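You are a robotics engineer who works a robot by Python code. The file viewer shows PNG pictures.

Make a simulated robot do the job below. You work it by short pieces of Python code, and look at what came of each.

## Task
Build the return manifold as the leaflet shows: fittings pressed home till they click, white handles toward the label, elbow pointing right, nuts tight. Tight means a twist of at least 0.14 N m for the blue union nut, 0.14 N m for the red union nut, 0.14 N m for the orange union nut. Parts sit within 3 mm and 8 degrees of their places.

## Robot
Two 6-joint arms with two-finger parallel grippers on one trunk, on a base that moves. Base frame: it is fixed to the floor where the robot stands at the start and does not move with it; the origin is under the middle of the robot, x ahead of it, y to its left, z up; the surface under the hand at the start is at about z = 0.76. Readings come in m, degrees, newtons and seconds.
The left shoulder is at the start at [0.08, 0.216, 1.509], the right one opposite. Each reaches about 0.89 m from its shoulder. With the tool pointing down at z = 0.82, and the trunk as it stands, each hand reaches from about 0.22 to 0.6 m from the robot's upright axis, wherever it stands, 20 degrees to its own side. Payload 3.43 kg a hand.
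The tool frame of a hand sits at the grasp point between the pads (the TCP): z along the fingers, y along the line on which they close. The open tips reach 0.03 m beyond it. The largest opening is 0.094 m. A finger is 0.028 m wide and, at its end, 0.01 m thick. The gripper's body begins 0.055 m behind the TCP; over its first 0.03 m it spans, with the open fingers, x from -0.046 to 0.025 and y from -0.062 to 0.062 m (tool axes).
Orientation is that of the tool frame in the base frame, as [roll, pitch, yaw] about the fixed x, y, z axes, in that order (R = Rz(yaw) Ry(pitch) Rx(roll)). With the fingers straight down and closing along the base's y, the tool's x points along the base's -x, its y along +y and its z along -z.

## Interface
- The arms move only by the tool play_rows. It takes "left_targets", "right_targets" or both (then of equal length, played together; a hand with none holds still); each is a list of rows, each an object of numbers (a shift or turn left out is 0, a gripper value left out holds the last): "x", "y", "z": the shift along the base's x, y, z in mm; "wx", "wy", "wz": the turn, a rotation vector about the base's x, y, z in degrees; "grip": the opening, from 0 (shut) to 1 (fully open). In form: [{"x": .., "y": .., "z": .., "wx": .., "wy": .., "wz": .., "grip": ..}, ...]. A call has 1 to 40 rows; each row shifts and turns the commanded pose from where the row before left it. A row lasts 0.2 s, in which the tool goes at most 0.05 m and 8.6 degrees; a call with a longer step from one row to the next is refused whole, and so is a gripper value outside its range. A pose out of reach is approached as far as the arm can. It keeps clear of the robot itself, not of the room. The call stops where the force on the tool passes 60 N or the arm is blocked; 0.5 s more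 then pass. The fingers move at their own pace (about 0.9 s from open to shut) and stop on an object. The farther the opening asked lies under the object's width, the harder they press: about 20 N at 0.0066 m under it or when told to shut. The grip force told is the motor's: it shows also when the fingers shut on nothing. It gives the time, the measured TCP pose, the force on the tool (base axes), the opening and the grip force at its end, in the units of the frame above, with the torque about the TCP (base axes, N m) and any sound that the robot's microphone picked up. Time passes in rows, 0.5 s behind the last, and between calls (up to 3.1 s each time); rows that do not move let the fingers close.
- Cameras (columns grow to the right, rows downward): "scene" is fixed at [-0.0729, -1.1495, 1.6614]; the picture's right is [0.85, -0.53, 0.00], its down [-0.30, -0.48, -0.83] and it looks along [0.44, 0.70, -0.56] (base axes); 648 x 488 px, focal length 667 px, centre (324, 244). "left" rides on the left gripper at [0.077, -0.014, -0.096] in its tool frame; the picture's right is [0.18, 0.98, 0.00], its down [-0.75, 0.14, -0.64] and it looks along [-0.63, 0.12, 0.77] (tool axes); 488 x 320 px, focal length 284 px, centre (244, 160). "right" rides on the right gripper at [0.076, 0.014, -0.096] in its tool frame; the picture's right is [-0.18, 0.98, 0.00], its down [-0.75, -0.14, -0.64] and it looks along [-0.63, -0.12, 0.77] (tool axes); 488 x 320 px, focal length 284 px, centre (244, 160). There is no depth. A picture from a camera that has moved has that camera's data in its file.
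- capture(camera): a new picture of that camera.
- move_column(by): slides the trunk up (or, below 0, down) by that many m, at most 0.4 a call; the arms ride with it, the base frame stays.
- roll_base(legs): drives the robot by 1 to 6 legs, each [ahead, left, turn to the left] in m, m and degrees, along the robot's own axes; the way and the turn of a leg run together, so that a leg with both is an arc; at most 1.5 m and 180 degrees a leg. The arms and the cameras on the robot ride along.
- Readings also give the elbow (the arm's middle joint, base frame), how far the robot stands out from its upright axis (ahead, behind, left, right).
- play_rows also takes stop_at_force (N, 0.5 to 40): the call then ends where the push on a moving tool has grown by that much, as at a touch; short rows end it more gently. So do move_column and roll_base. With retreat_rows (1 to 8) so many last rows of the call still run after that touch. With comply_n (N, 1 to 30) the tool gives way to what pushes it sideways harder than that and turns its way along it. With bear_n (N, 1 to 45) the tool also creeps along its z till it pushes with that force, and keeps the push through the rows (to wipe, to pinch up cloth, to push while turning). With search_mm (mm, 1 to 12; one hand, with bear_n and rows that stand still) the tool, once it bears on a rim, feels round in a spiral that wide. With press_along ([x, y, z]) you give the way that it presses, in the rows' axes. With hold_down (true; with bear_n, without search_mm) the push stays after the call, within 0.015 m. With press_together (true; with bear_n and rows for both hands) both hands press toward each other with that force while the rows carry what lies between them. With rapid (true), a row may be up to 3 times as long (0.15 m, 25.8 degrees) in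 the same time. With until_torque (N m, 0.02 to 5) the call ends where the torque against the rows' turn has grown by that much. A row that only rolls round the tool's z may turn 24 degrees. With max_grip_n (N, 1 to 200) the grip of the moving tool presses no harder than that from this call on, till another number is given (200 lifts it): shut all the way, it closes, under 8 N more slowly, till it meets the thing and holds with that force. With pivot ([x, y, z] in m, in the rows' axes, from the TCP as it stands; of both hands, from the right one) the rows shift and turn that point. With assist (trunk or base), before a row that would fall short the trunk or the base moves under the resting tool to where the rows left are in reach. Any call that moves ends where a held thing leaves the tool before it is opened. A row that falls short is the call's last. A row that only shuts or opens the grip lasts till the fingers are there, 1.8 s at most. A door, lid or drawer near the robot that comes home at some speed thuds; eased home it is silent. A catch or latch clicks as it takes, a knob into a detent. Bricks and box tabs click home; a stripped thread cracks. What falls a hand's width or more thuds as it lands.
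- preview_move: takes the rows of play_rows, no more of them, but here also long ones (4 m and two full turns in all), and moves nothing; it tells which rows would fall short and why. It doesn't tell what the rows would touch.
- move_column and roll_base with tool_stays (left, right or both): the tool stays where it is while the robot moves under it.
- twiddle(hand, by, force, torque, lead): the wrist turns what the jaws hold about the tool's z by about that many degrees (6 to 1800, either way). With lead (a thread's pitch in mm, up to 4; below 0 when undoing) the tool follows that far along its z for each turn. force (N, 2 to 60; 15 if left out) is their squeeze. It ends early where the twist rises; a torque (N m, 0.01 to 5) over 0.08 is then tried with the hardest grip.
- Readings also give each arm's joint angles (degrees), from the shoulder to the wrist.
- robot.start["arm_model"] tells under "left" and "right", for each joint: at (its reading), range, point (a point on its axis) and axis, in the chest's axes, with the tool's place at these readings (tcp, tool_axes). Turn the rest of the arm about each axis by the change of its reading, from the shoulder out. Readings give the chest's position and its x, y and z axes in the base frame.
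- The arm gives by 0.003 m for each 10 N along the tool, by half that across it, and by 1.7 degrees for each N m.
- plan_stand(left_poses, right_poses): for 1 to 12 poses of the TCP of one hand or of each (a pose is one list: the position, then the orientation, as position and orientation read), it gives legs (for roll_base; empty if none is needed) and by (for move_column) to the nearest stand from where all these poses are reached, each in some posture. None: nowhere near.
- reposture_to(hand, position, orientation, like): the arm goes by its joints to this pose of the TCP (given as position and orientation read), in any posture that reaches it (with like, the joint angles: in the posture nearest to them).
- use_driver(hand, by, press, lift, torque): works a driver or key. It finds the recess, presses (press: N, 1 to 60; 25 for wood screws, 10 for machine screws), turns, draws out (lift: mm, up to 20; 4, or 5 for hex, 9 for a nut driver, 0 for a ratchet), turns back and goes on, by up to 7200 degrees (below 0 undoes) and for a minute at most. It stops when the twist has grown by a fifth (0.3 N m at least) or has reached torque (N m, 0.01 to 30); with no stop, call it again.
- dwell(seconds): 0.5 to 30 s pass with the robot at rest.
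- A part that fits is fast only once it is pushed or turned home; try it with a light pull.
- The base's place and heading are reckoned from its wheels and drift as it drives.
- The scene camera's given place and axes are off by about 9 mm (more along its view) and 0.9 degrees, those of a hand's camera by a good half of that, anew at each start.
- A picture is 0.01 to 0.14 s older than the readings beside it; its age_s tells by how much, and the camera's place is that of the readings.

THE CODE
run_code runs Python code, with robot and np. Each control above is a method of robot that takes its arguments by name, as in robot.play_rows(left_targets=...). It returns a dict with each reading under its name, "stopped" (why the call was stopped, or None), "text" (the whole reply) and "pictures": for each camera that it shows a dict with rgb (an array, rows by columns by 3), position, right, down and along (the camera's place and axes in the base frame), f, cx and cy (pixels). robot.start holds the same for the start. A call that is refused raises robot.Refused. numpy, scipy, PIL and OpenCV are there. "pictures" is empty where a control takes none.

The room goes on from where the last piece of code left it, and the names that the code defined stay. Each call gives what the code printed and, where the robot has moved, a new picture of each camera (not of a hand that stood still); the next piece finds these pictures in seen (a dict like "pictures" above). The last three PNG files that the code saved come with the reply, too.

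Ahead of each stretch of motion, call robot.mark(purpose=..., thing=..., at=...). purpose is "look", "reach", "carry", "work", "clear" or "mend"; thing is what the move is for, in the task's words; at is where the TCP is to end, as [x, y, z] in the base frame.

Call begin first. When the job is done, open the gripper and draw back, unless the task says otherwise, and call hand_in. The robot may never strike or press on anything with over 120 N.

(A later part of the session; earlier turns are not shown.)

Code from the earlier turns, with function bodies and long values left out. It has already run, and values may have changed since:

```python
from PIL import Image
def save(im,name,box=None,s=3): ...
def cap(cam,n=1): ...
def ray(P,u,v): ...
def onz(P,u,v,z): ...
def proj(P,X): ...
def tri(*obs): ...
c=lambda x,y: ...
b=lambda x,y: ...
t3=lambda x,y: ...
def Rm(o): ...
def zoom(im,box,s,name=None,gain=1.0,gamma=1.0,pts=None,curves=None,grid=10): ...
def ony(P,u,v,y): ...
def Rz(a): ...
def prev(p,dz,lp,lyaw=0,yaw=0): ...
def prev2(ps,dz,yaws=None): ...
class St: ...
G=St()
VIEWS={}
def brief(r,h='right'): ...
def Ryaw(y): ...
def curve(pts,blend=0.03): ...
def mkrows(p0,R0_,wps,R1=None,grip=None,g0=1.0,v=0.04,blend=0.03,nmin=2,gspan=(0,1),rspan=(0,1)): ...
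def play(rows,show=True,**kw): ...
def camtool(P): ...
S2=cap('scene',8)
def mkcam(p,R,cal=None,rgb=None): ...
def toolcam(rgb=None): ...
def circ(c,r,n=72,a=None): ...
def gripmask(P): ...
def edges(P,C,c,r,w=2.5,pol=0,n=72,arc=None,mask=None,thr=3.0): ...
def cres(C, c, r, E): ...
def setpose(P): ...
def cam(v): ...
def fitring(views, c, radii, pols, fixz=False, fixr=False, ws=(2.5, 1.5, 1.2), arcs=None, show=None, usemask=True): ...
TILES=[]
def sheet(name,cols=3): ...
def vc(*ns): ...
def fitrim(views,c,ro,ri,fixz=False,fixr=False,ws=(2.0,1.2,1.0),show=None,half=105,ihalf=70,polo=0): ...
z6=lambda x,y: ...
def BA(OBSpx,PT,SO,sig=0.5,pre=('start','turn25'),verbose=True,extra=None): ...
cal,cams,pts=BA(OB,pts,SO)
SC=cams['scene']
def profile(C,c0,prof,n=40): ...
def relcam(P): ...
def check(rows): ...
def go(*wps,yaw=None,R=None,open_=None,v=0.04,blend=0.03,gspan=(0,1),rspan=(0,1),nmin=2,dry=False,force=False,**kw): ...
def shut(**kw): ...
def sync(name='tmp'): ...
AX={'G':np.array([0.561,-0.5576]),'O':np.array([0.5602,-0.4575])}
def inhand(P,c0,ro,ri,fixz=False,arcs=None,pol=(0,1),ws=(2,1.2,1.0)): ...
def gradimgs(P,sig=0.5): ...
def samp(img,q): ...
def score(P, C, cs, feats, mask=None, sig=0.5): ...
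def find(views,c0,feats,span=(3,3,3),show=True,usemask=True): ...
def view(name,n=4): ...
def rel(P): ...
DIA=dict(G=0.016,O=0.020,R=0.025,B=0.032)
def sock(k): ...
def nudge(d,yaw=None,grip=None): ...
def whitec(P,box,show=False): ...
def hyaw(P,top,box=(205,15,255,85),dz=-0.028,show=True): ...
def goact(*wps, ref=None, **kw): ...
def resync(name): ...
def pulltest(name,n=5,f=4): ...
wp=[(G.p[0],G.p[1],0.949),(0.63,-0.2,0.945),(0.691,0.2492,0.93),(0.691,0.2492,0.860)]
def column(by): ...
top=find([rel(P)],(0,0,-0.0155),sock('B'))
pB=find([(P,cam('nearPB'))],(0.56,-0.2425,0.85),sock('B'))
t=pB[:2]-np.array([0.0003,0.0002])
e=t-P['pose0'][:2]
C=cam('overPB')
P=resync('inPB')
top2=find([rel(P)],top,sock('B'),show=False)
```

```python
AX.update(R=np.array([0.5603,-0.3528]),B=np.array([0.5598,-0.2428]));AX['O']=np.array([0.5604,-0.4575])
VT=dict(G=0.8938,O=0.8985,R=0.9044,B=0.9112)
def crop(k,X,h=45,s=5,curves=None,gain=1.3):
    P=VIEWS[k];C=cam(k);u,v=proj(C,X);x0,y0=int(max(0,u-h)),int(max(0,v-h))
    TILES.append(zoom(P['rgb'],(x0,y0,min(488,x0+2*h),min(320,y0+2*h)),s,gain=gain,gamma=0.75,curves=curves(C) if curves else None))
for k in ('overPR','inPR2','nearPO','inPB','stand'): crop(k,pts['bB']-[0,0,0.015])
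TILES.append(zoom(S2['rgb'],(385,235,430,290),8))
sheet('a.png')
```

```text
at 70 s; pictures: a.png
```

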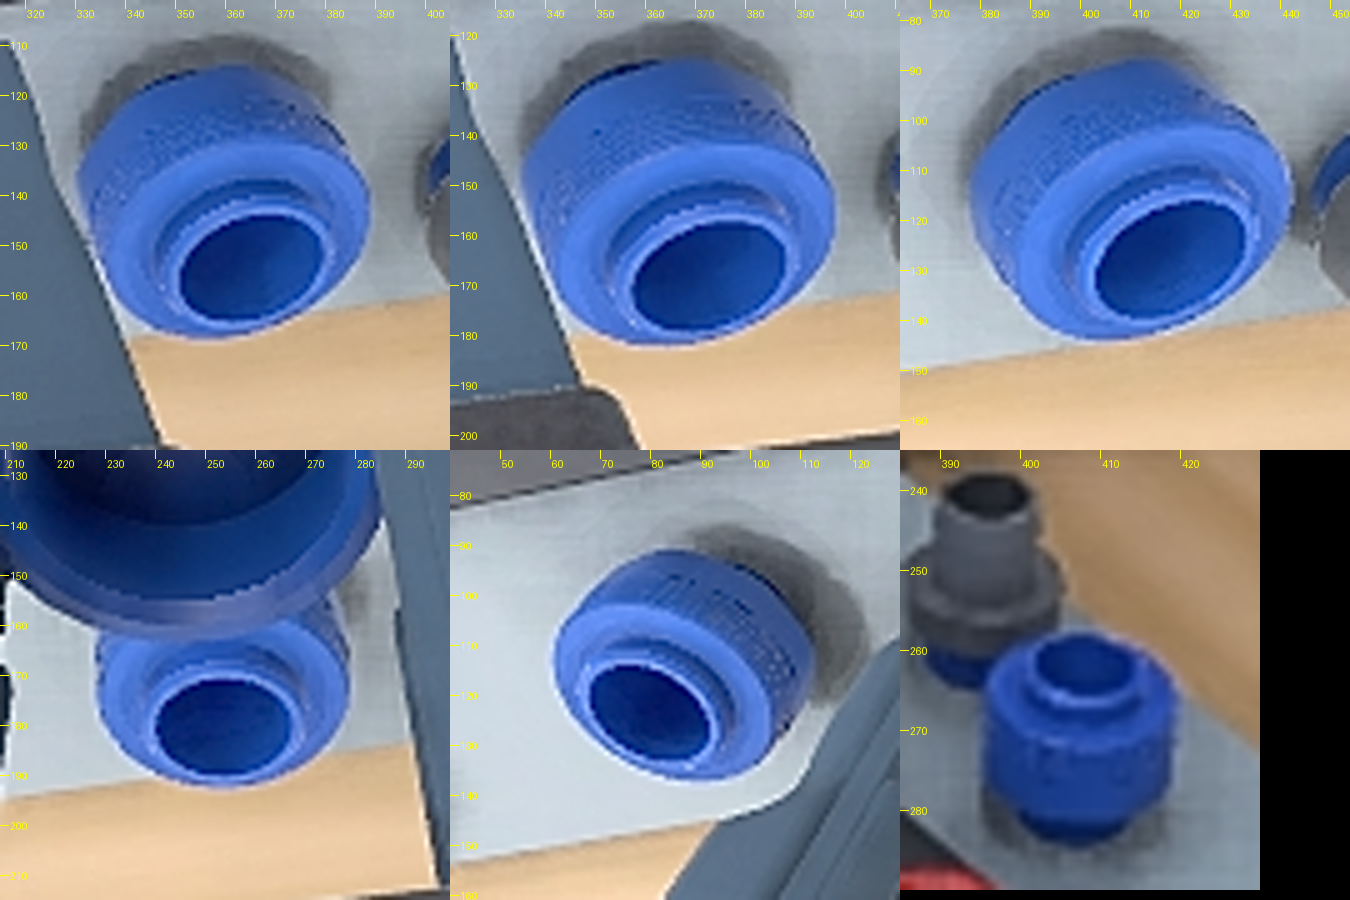

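```python
vs=vc('overPR','inPR2','nearPO','stand','inPB')
cB,rB,*q=fitring(vs,pts['bB'],(0.0128,),(1,),ws=(3,2,1.2,1));print(cB,rB,q)
def scan(views,c,dzs,rs,pol=0,ac=0,ha=180,top=3):
    ms=[gripmask(P) for P,C in views]
    S=np.zeros((len(dzs),len(rs)))
    for j,r in enumerate(rs):
        cs=c+np.outer(dzs,[0,0,1.]);S[:,j]=sum(score(P,C,cs,[(0,r,pol,ac,ha)],m) for (P,C),m in zip(views,ms))
    from scipy.ndimage import maximum_filter
    pk=np.argwhere(S==maximum_filter(S,5));pk=sorted(pk,key=lambda ij:-S[tuple(ij)])[:top]
    return [(round(dzs[i]*1000,1),round(rs[j]*1000,1),int(S[i,j])) for i,j in pk]
ar=lambda a,b_,s=0.25:np.arange(a,b_,s)/1000
print('shoulder',scan(vs[:4],cB,ar(-12,-3),ar(21,28)))
print('boss',scan(vs[:4],cB,ar(-10,2),ar(13.5,19),top=5))
print('bottom edge',scan(vs[:4],cB,ar(-45,-20),ar(22,28),0,180,70))
prof=[(0,rB[0]),(0,0.0145),(-0.007,0.016),(-0.007,0.0245),(-0.034,0.0245),(-0.049,0.016)]
for k in ('overPR','inPR2','stand'): crop(k,cB-[0,0,0.015],curves=lambda C:profile(C,cB,prof,30))
TILES.append(zoom(S2['rgb'],(385,235,430,290),8,curves=profile(SC,cB,prof,24)))
sheet('a.png',4)
```

```text
[ 0.68   -0.2581  0.8199] [0.0133] [0.37, 291]
shoulder [(np.float64(-9.0), np.float64(25.2), 1263), (np.float64(-3.8), np.float64(21.0), 1191), (np.float64(-11.5), np.float64(24.0), 1159)]
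boss [(np.float64(-0.2), np.float64(13.5), 2034), (np.float64(1.8), np.float64(15.0), 1773), (np.float64(-3.0), np.float64(15.5), 1525), (np.float64(-0.8), np.float64(17.5), 1420), (np.float64(-5.5), np.float64(18.0), 1344)]
bottom edge [(np.float64(-39.2), np.float64(22.0), 511), (np.float64(-43.8), np.float64(27.0), 419), (np.float64(-43.0), np.float64(27.5), 419)]
at 70 s; pictures: a.png
```

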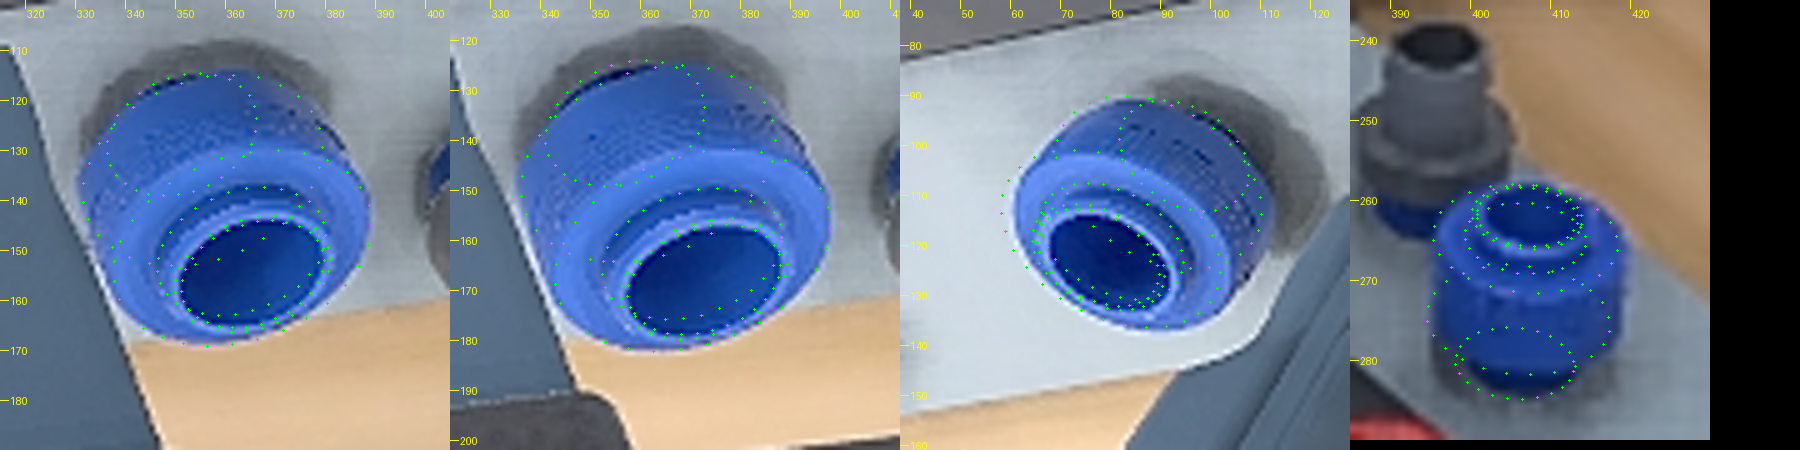

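```python
T0=VIEWS['nearPG']['pose0']
for px in [(402.3,243.3),(413.3,255.8),(423.7,248),(413.5,232),(402,240),(487,238)]:
    print(px,[ (ony(SC,*px,T0[1]+dy)-T0).round(3) for dy in (-0.01,0.014,0.035)])
S4=cap('scene',4);T1=VIEWS['inPB']['pose0']
box=np.array([[x,y,z] for x in(-.046,.025) for y in(-.062,.062) for z in(-.055,-.085)])
TILES.append(zoom(S4['rgb'],(295,115,395,260),7,pts=list(proj(SC,T1+box@Ryaw(0).T))+[proj(SC,cam('inPB')['position'])]))
vs=vc('nearPR','overPR','inPR2','mid')
c0=tri((cam('nearPR'),385,153),(cam('mid'),*t3(72,499)),(SC,*z6(1296,604)))[0];print(c0)
tB,rt,*q=fitring(vs,c0,(0.012,),(1,),ws=(3,2,1.2,1));print(tB,rt,q)
for k in ('nearPR','inPR2'): crop(k,tB-[0,0,0.02],curves=lambda C:profile(C,tB,[(0,rt[0]),(0,0.0145),(-0.03,0.023),(-0.04,0.023)],30))
sheet('a.png')
```

```text
(402.3, 243.3) [array([-0.126, -0.01 ,  0.147]), array([-0.106,  0.014,  0.126]), array([-0.088,  0.035,  0.108])]
(413.3, 255.8) [array([-0.103, -0.01 ,  0.116]), array([-0.082,  0.014,  0.094]), array([-0.063,  0.035,  0.074])]
(423.7, 248) [array([-0.083, -0.01 ,  0.123]), array([-0.062,  0.014,  0.101]), array([-0.043,  0.035,  0.082])]
(413.5, 232) [array([-0.106, -0.01 ,  0.16 ]), array([-0.085,  0.014,  0.14 ]), array([-0.067,  0.035,  0.122])]
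(402, 240) [array([-0.127, -0.01 ,  0.154]), array([-0.107,  0.014,  0.133]), array([-0.089,  0.035,  0.114])]
(487, 238) [array([ 0.051, -0.01 ,  0.094]), array([0.078, 0.014, 0.07 ]), array([0.101, 0.035, 0.05 ])]
[ 0.703  -0.1867  0.8244]
[ 0.7008 -0.1882  0.8265] [0.0113] [0.36, 275]
at 70 s; pictures: none, as the robot has not moved
```

View /workdir/runs/start0/a.png

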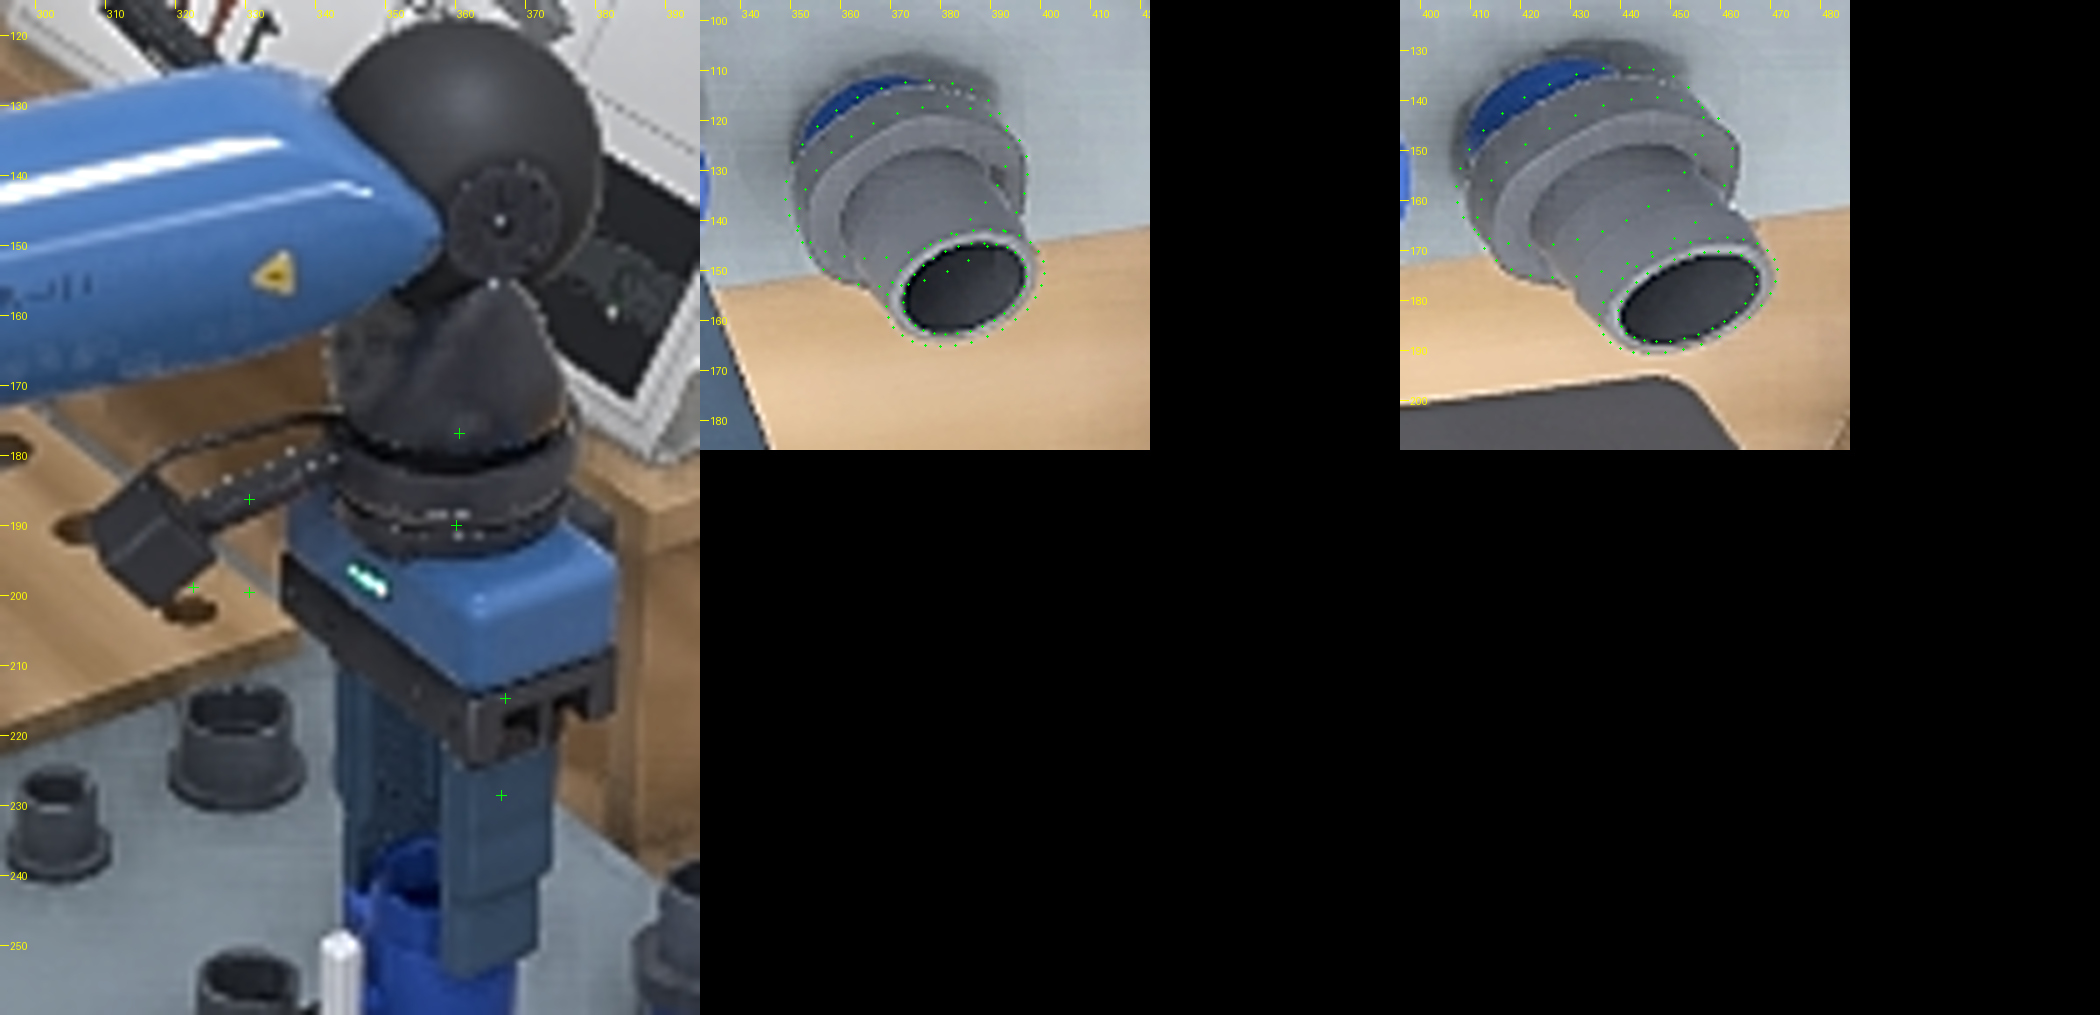

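```python
def sheet(name,cols=3):
    if not TILES:return
    rows_=[[]];W=1900
    for t in TILES:
        if sum(q.width for q in rows_[-1])+t.width>W and rows_[-1]:rows_.append([])
        rows_[-1].append(t)
    I=Image.new('RGB',(max(sum(q.width for q in r_) for r_ in rows_),sum(max(q.height for q in r_) for r_ in rows_)));y=0
    for r_ in rows_:
        x=0
        for t in r_:I.paste(t,(x,y));x+=t.width
        y+=max(q.height for q in r_)
    if I.height>1900:I=I.resize((int(I.width*1900/I.height),1900))
    I.save(name);TILES.clear()
assert pulltest('pullPB')
robot.mark(purpose='clear',thing='blue valve',at=[0.56,-0.243,0.96])
play([dict(grip=0.064/0.094)],show=False)
robot.mark(purpose='reach',thing='blue union body',at=[0.68,-0.258,0.822])
go((G.p[0],G.p[1],0.965),(0.680,-0.2575,0.955),(0.680,-0.2575,0.8225),yaw=30,rspan=(0.1,0.65),blend=[0.018,0.04],v=0.04)
P=view('gbB')
f=fitring([rel(P)],(0,0,-0.002),(0.0133,),(1,),ws=(5,3,1.5,1),usemask=False,fixz=True);print(f)
TILES.append(zoom(P['rgb'],(165,60,325,205),7,gain=1.4,gamma=0.75,curves=profile(rel(P)[1],f[0],[(0,f[1][0]),(-0.007,0.0245),(-0.034,0.0245)])));sheet('a.png')
```

```text
pull: stopped in row 3 (ri rose 0.0 [-0.9, 1.0, -1.9] None HOLDS
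stopped=None | clock=74.3 | position=[0.6808, -0.2591, 0.8239] | orientation=[-179.9, -0.2, -150.1] | force=[0.1, 0.3, -0.1] | ft_torque=[-0.01, -0.01, 0.0] | opening=0.0644 | grip_force=0.1 | joint angles=[38.6, 11.6, 0.0, 61.6, -0.3, -73.4, -43.6] | right joints allow a turn about the tool's z of=[210.0, -120.0] | chest position=[0.127, -0.0013, 1.5044]
   cmd [ 0.68   -0.2575  0.8225]
(array([-0.0006, -0.0001, -0.002 ]), array([0.0151]), 0.44, 52)
at 74 s; pictures: scene, right, a.png
```

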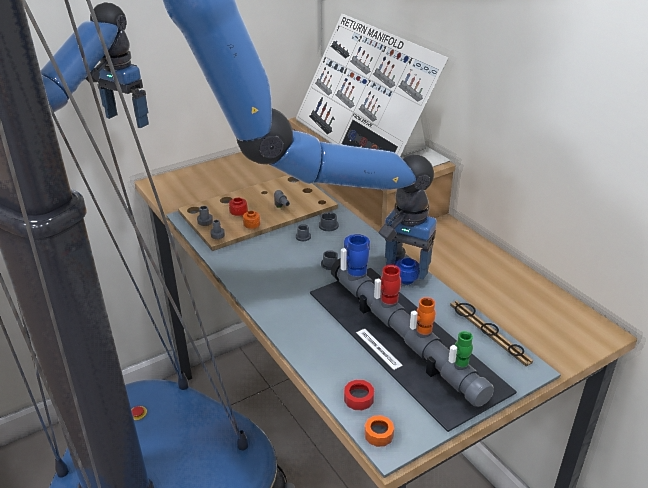

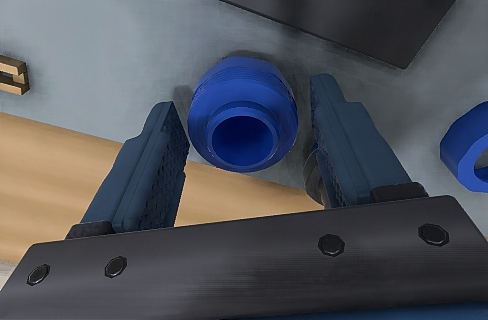

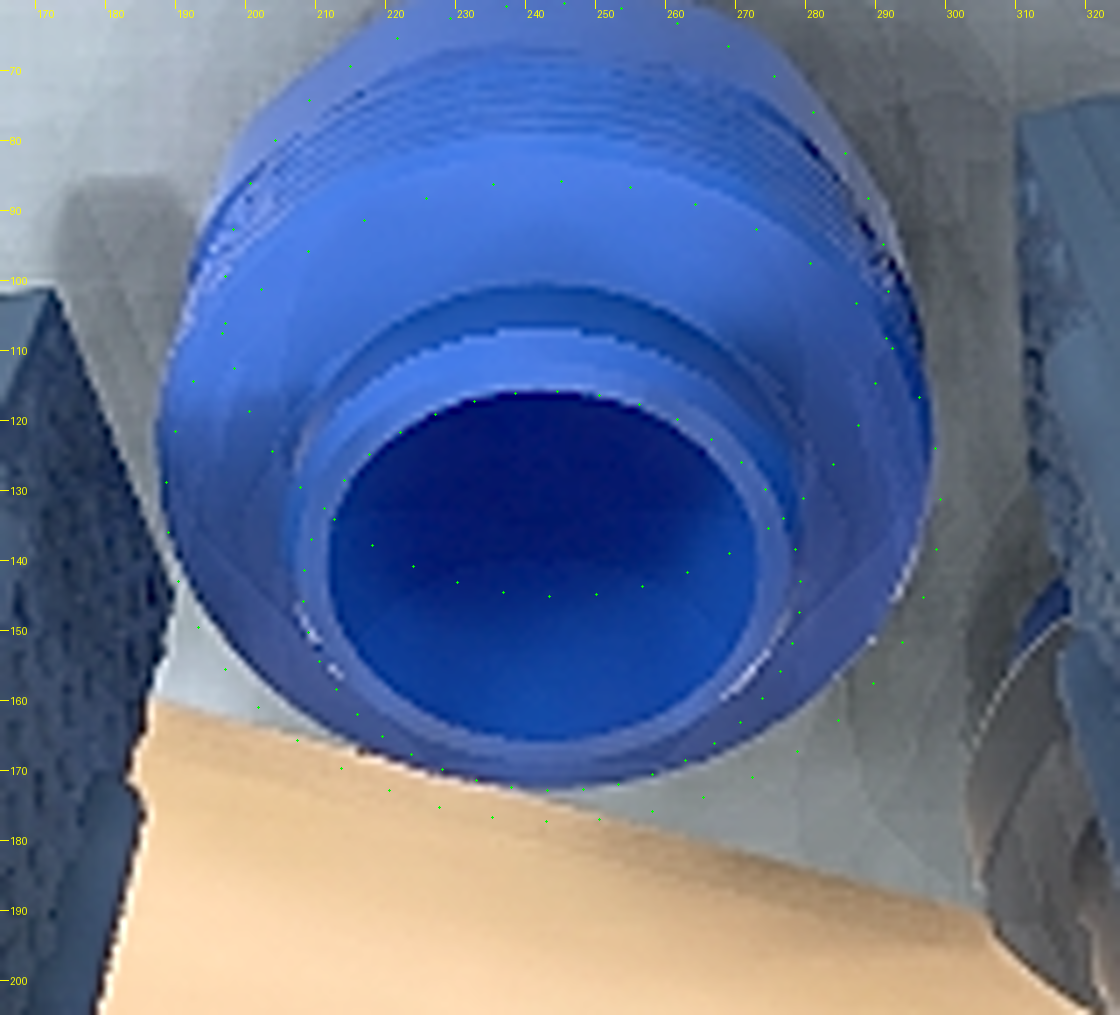

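```python
P=VIEWS['gbB'];Cr=rel(P)[1];zr=0.8199-P['pose0'][2]
f=fitring([rel(P)],onz(Cr,242.5,140,zr),(0.0134,),(1,),ws=(2,1.5,1),usemask=False,fixz=True);print(f,P['pose0'])
c0=f[0];v1=[rel(P)]
print('shoulder',scan(v1,c0,ar(-12,-3),ar(21,28)))
print('boss',scan(v1,c0,ar(-10,1),ar(14.2,19),top=5))
print('bottom edge',scan(v1,c0,ar(-45,-20),ar(23.5,26),0,180,60))
TILES.append(zoom(P['rgb'],(175,40,315,185),7,gain=1.4,gamma=0.75,curves=profile(Cr,c0,[(0,f[1][0]),(0,0.0152),(-0.003,0.0168),(-0.008,0.0168),(-0.008,0.0245),(-0.034,0.0245),(-0.051,0.016)],48)));sheet('a.png')
```

```text
(array([-0.0016, -0.0005, -0.0043]), array([0.0139]), 0.3, 55) [ 0.6802 -0.258   0.8242]
shoulder [(np.float64(-7.0), np.float64(24.5), 382), (np.float64(-7.8), np.float64(25.0), 382), (np.float64(-11.2), np.float64(23.2), 267)]
boss [(np.float64(-2.2), np.float64(15.7), 370), (np.float64(-0.5), np.float64(14.2), 367), (np.float64(-4.2), np.float64(17.2), 364), (np.float64(-0.8), np.float64(19.0), 334), (np.float64(-1.0), np.float64(16.2), 332)]
bottom edge [(np.float64(-22.8), np.float64(24.5), 111), (np.float64(-25.2), np.float64(23.8), 109), (np.float64(-36.2), np.float64(24.0), 108)]
at 74 s; pictures: a.png
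```

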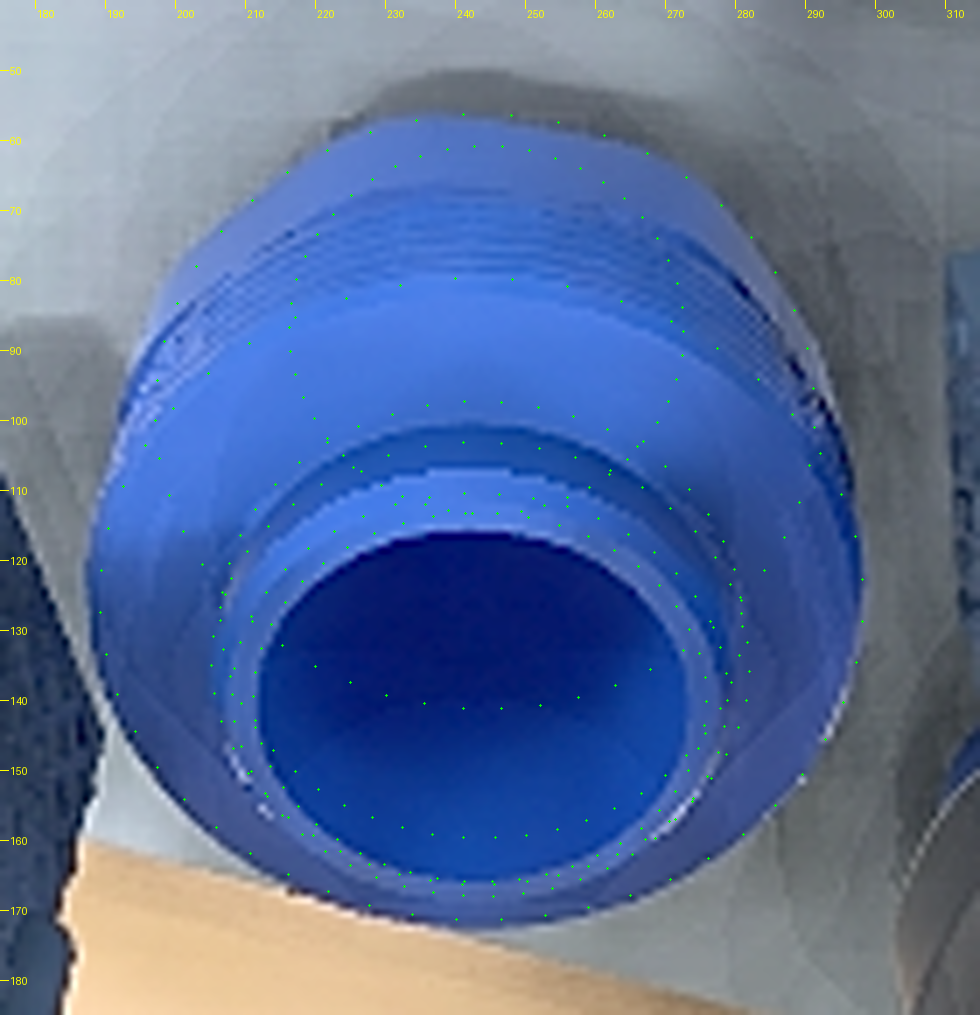

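```python
def bodyf(k):
    r=DIA[k]/2;return [(0,r-0.0025,1,0,180),(-0.007,r+0.0085,0,0,70),(-0.007,r+0.0085,0,180,50)]
print(find([rel(VIEWS['gbB'])],c0,bodyf('B'),span=(2,2,2),show=False))
shut()
P=view('gbB2');top=find([rel(P)],c0,bodyf('B'),span=(2,2,1));print(top)
robot.mark(purpose='carry',thing='blue union body to the blue valve',at=[0.561,-0.242,0.965])
t=AX['B']-top[:2];zt=VT['B']+0.051-top[2]
go((G.p[0],G.p[1],zt+0.02),(t[0],t[1],zt+0.028),(t[0],t[1],zt+0.009),blend=[0.05,0.018],v=0.04)
P=view('overbB');top=find([rel(P)],top,bodyf('B'),span=(2,2,1));print(top,P['pose0'],'err',AX['B']-top[:2]-P['pose0'][:2])
C=cam('overbB')
TILES.append(zoom(P['rgb'],(175,15,315,185),6,gain=1.4,gamma=0.75,curves=profile(C,np.r_[AX['B'],VT['B']],[(0,0.02),(0,0.0177)])+profile(rel(P)[1],top,[(-0.051,0.016)])));sheet('a.png')
```

```text
[ 0.     -0.0004 -0.0058]
stopped=None | clock=75.6 | position=[0.6792, -0.2586, 0.8224] | orientation=[-180.0, 0.2, -150.1] | force=[-0.1, 0.1, 0.1] | mean force=[0.18, -0.05, 0.18] | ft_torque=[-0.02, 0.02, 0.02] | opening=0.0515 | grip_force=20.1 | joint angles=[38.8, 11.4, 0.0, 61.9, 0.1, -73.2, -43.9] | right joints allow a turn about the tool's z of=[210.0, -120.0] | chest position=[0.127, -0.0014, 1.5044]
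   cmd [ 0.68   -0.2575  0.8225]
[-0.0004  0.0004 -0.0052]
stopped=None | clock=78.0 | position=[0.5605, -0.2448, 0.9755] | orientation=[-180.0, 0.1, -150.1] | force=[0.2, 0.2, 0.5] | ft_torque=[0.01, -0.01, 0.01] | opening=0.0515 | grip_force=20.0 | joint angles=[41.9, -11.3, 0.0, 114.9, 0.1, -103.5, -47.0] | right joints allow a turn about the tool's z of=[210.0, -120.0] | chest position=[0.1274, -0.0015, 1.5044]
   cmd [ 0.5602 -0.2432  0.9764]
[-0.0001  0.0005 -0.0056] [ 0.5606 -0.2441  0.9758] err [-0.0008  0.0009]
at 78 s; pictures: scene, right, a.png
```

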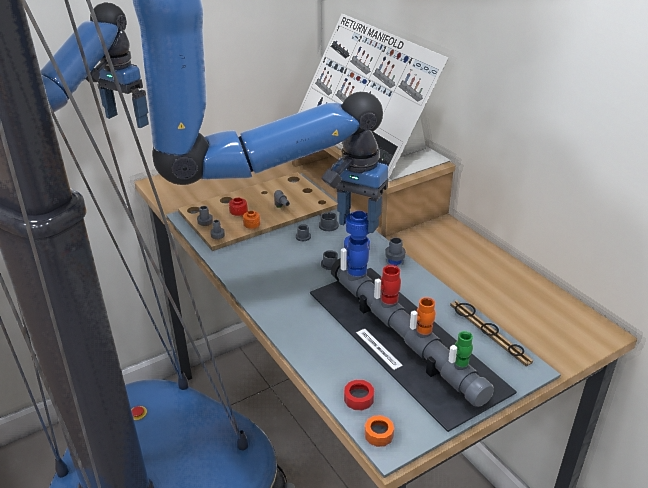

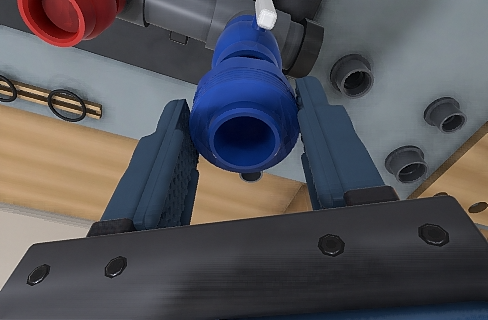

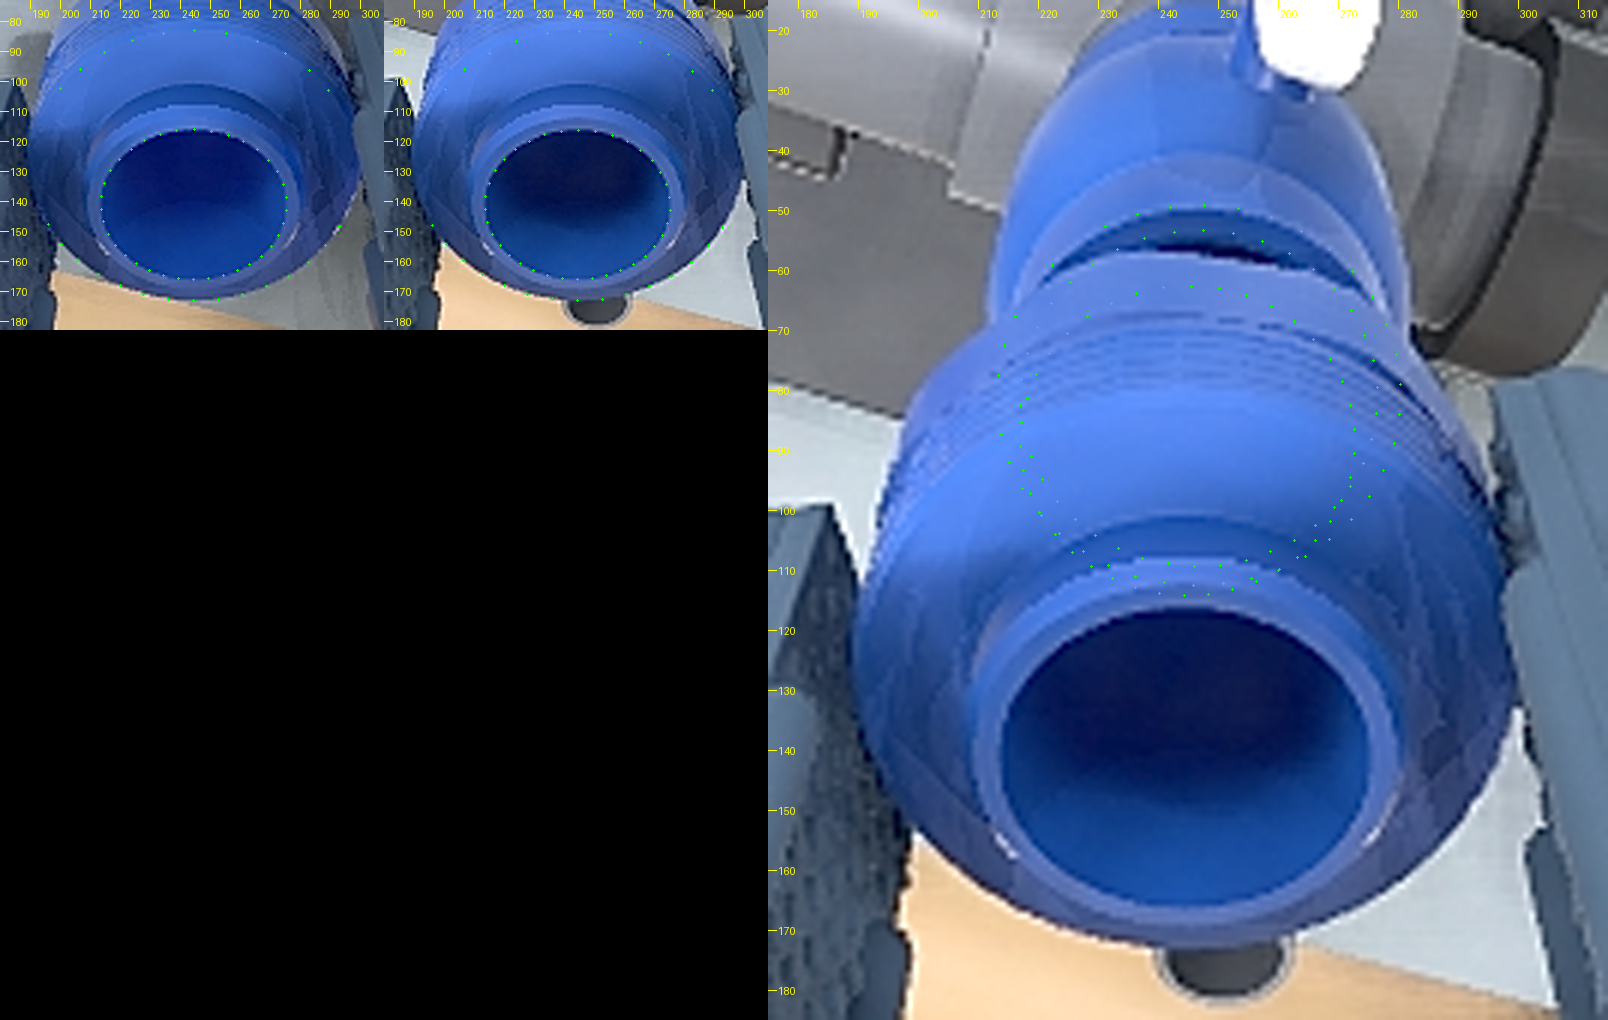

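```python
def press(e,fast,name,f=11,slow=13):
    n=int(round(fast/2.5));rows=[dict(x=float(e[0]*800),y=float(e[1]*800),z=-fast/n)]+[dict(z=-fast/n)]*(n-1)+[dict(z=-1.0)]*slow
    r=play(rows,stop_at_force=f,show=False);P=resync(name)
    print('press:',r['stopped'] and r['stopped'][:18],'of',len(rows),'heard',r.get('heard'),r['right_position'],r['right_orientation'],r['right_force'],r['right_opening']);return P
robot.mark(purpose='work',thing='press blue union body home',at=[0.56,-0.243,0.953])
P=press((-0.0008,0.0009),20,'inbB');top2=find([rel(P)],top,bodyf('B'),span=(2,2,2),show=False);print(top2,P['pose0']+top2)
```

```text
press: stopped in row 19  of 21 heard snap [0.5608, -0.2442, 0.9509] [-179.9, 0.2, -150.2] [0.3, 0.2, 0.5] 0.0515
[ 0.0002  0.0005 -0.0057] [ 0.5603 -0.243   0.946 ]
at 82 s; pictures: scene, right
```

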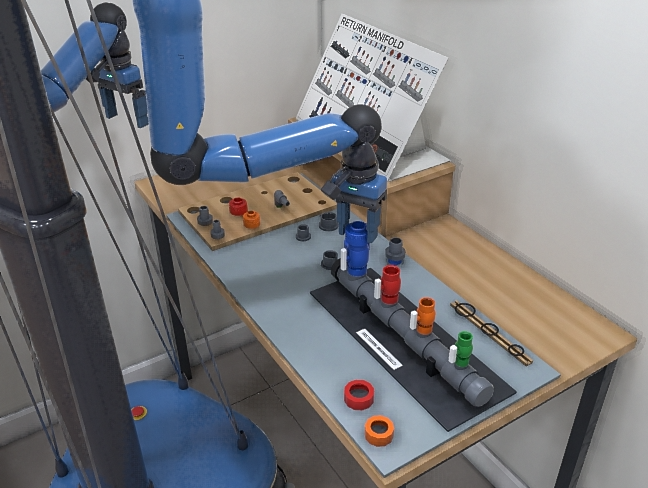

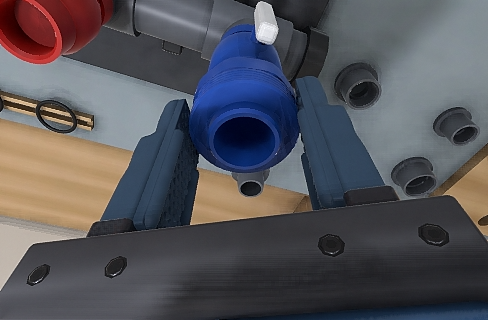

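```python
BT=dict(B=0.946)
bR=onz(SC,*z6(348,360),0.818);bO=onz(SC,*z6(427,435),0.818);print(bR,bO)
assert pulltest('pullbB')
robot.mark(purpose='clear',thing='blue union body',at=[0.56,-0.243,0.99])
play([dict(grip=0.064/0.094)],show=False)
robot.mark(purpose='reach',thing='red union body',at=[float(bR[0]),float(bR[1]),0.822])
go((G.p[0],G.p[1],1.0),(0.53,-0.1,0.99),(bR[0],bR[1],0.90),(bR[0],bR[1],0.8225),yaw=0,open_=0.058,gspan=(0.3,1),rspan=(0.1,0.8),blend=[0.018,0.08,0.04],v=0.045)
P=view('gbR');top=find([rel(P)],(0,0,-0.005),bodyf('R'),span=(4,4,3));print(top,P['pose0'])
print('orange',find([(P,cam('gbR'))],bO,bodyf('O'),span=(4,4,3)));sheet('a.png')
```

```text
[0.4898 0.1703 0.818 ] [0.4908 0.1009 0.818 ]
pull: stopped in row 3 (ri rose 0.0 [-0.9, 0.2, -2.7] None HOLDS
stopped=None | clock=87.5 | position=[0.4922, 0.1702, 0.8224] | orientation=[179.8, -0.2, -179.9] | force=[-1.1, 0.0, -0.5] | ft_torque=[-0.01, 0.01, 0.0] | opening=0.0581 | grip_force=0.0 | joint angles=[-33.7, 9.2, 0.0, 64.5, 0.3, -73.7, 58.3] | right joints allow a turn about the tool's z of=[110.0, -230.0] | chest position=[0.1268, -0.0012, 1.5044]
   cmd [0.4898 0.1703 0.8225]
[-0.0007  0.0044 -0.0044] [0.4918 0.1712 0.823 ]
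orange [0.4904 0.1051 0.8204]
at 88 s; pictures: scene, right, a.png
```

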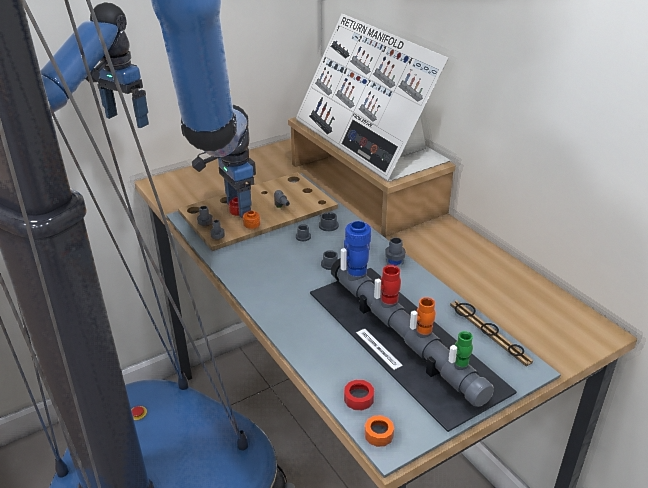

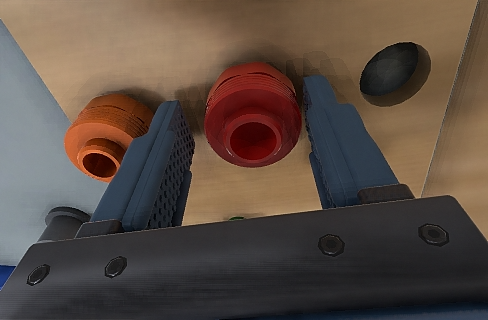

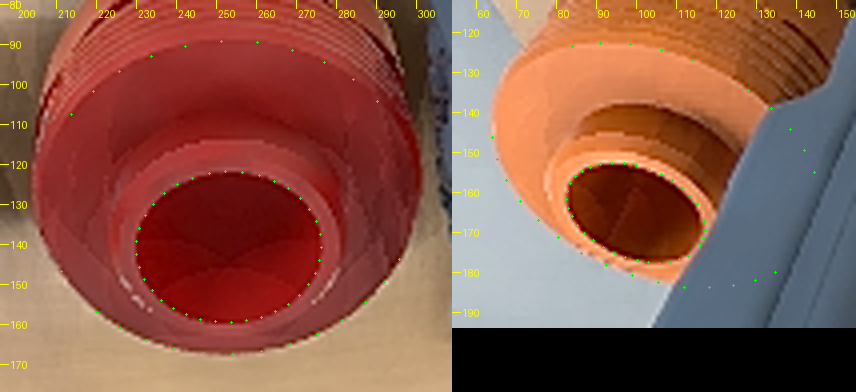

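```python
bO=np.array([0.4904,0.1045,0.8195])
play([nudge((-0.0005,0.0044,0),grip=0.054/0.094),dict(grip=0.0)])
P=view('gbR2');top=find([rel(P)],(0,0,top[2]),bodyf('R'),span=(2,2,1),show=False);print(top)
robot.mark(purpose='carry',thing='red union body to the red valve',at=[0.56,-0.353,0.958])
t=AX['R']-top[:2];zt=VT['R']+0.049-top[2]
go((G.p[0],G.p[1],0.90),(0.54,-0.15,1.022),(t[0],t[1],1.022),(t[0],t[1],zt+0.008),blend=[0.04,0.08,0.035],v=0.045)
def hover(name,k,feats,top,ztop,ro,ri,dzb,rb,span=(2,2,1)):
    P=view(name);top=find([rel(P)],top,feats,span=span);e=AX[k]-top[:2]-P['pose0'][:2];print('in hand',top,'pose',P['pose0'],'err',e)
    C=cam(name)
    TILES.append(zoom(P['rgb'],(180,15,310,150),7,gain=1.4,gamma=0.75,curves=profile(C,np.r_[AX[k],ztop],[(0,ro),(0,ri)])+profile(rel(P)[1],top,[(dzb,rb)])));sheet('a.png')
    return top,e
top,e=hover('overbR','R',bodyf('R'),top,VT['R'],0.0165,0.0142,-0.049,0.0125)
```

```text
stopped=None | clock=88.8 | position=[0.4915, 0.1734, 0.824] | orientation=[179.9, -0.2, -180.0] | force=[-0.1, 0.1, 0.9] | ft_torque=[-0.03, 0.02, 0.01] | opening=0.0451 | grip_force=19.9 | joint angles=[-34.1, 9.7, 0.0, 64.0, 0.3, -73.7, 58.9] | right joints allow a turn about the tool's z of=[110.0, -230.0] | chest position=[0.1267, -0.0012, 1.5044]
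   cmd [0.4893 0.1747 0.8225]
[ 0.0001  0.0005 -0.0045]
stopped=None | clock=92.9 | position=[0.5587, -0.3546, 0.966] | orientation=[179.9, -0.2, -180.0] | force=[-0.3, 0.3, -0.6] | ft_torque=[0.01, 0.01, 0.03] | opening=0.0451 | grip_force=20.1 | joint angles=[60.5, -3.7, 0.0, 106.0, 0.0, -102.5, -35.6] | right joints allow a turn about the tool's z of=[200.0, -130.0] | chest position=[0.1268, -0.0011, 1.5044]
   cmd [ 0.5602 -0.3533  0.9659]
in hand [ 0.0003  0.0005 -0.0045] pose [ 0.5586 -0.354   0.9664] err [0.0014 0.0007]
at 93 s; pictures: scene, right, a.png
```

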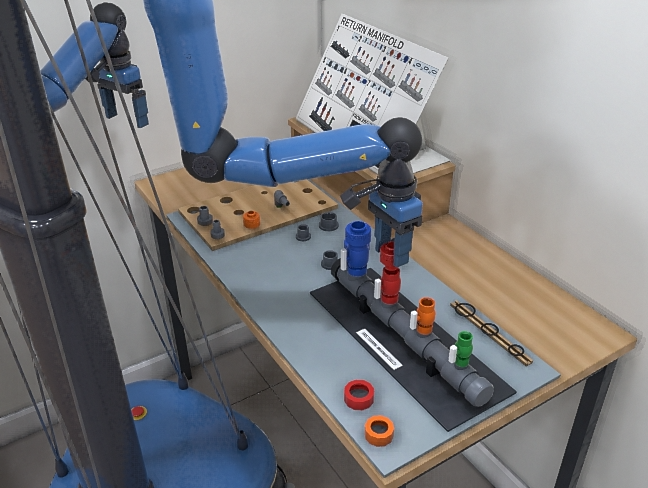

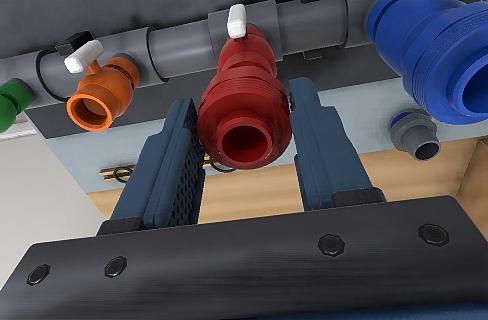

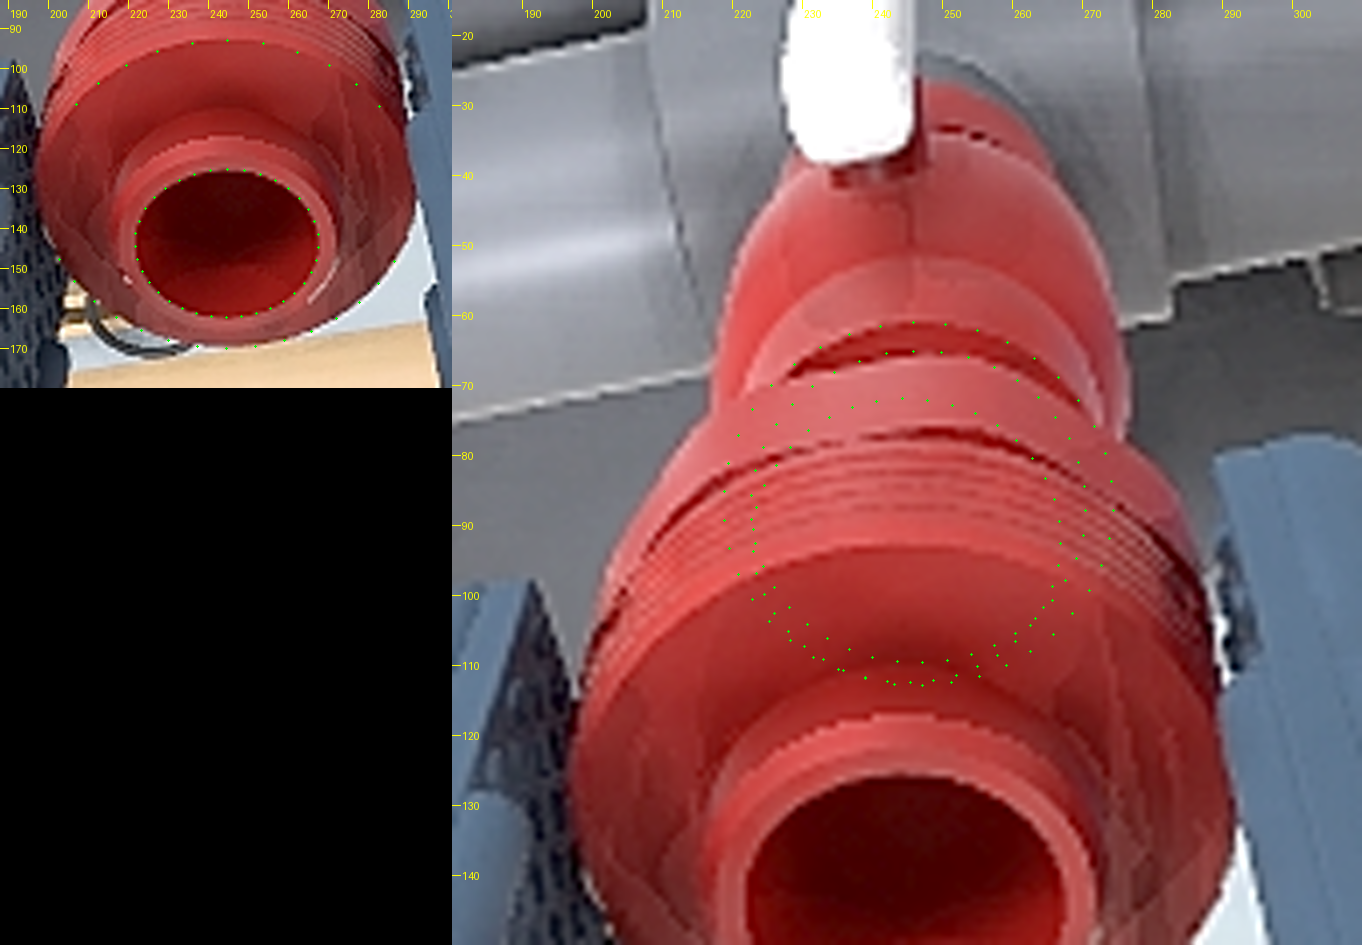

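```python
robot.mark(purpose='work',thing='press red union body home',at=[0.56,-0.353,0.944])
P=press(e,20,'inbR');top2=find([rel(P)],top,bodyf('R'),span=(2,2,2),show=False);print(top2,P['pose0']+top2)
```

```text
press: stopped in row 16  of 21 heard snap [0.5594, -0.3538, 0.9441] [179.8, -0.3, -180.0] [-1.1, 0.5, 0.0] 0.0451
[ 0.0002  0.0005 -0.0046] [ 0.5599 -0.3533  0.9393]
at 97 s; pictures: scene, right
```

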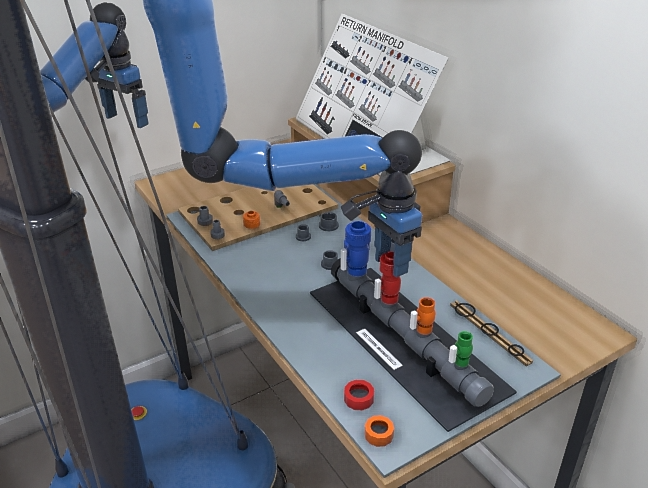

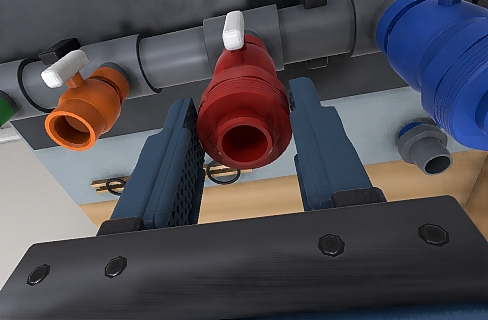

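```python
BT['R']=0.9393
assert pulltest('pullbR')
robot.mark(purpose='clear',thing='red union body',at=[0.56,-0.353,0.995])
play([dict(grip=0.057/0.094)],show=False)
robot.mark(purpose='reach',thing='orange union body',at=[0.4904,0.1045,0.823])
g=bO[:2]+[-0.0015,-0.0005]
go((G.p[0],G.p[1],1.0),(0.535,-0.15,0.995),(g[0],g[1],0.90),(g[0],g[1],0.8225),blend=[0.02,0.07,0.04],v=0.045)
P=view('gbO');top=find([rel(P)],(0,0,-0.005),bodyf('O'),span=(4,4,3));print(top,P['pose0']);sheet('a.png')
```

```text
pull: stopped in row 1 (ri rose 0.0 [-2.3, 0.5, -0.8] None HOLDS
stopped=None | clock=101.8 | position=[0.49, 0.1039, 0.8243] | orientation=[-179.9, -0.2, -179.9] | force=[-0.5, -0.2, 0.3] | ft_torque=[0.0, -0.01, -0.01] | opening=0.0571 | grip_force=0.0 | joint angles=[-28.3, -0.5, 0.0, 76.6, 0.1, -76.3, 53.2] | right joints allow a turn about the tool's z of=[120.0, -220.0] | chest position=[0.1275, -0.0007, 1.5039]
   cmd [0.4889 0.104  0.8225]
[ 0.002  -0.0013 -0.0053] [0.49   0.1052 0.8245]
at 102 s; pictures: scene, right, a.png
```

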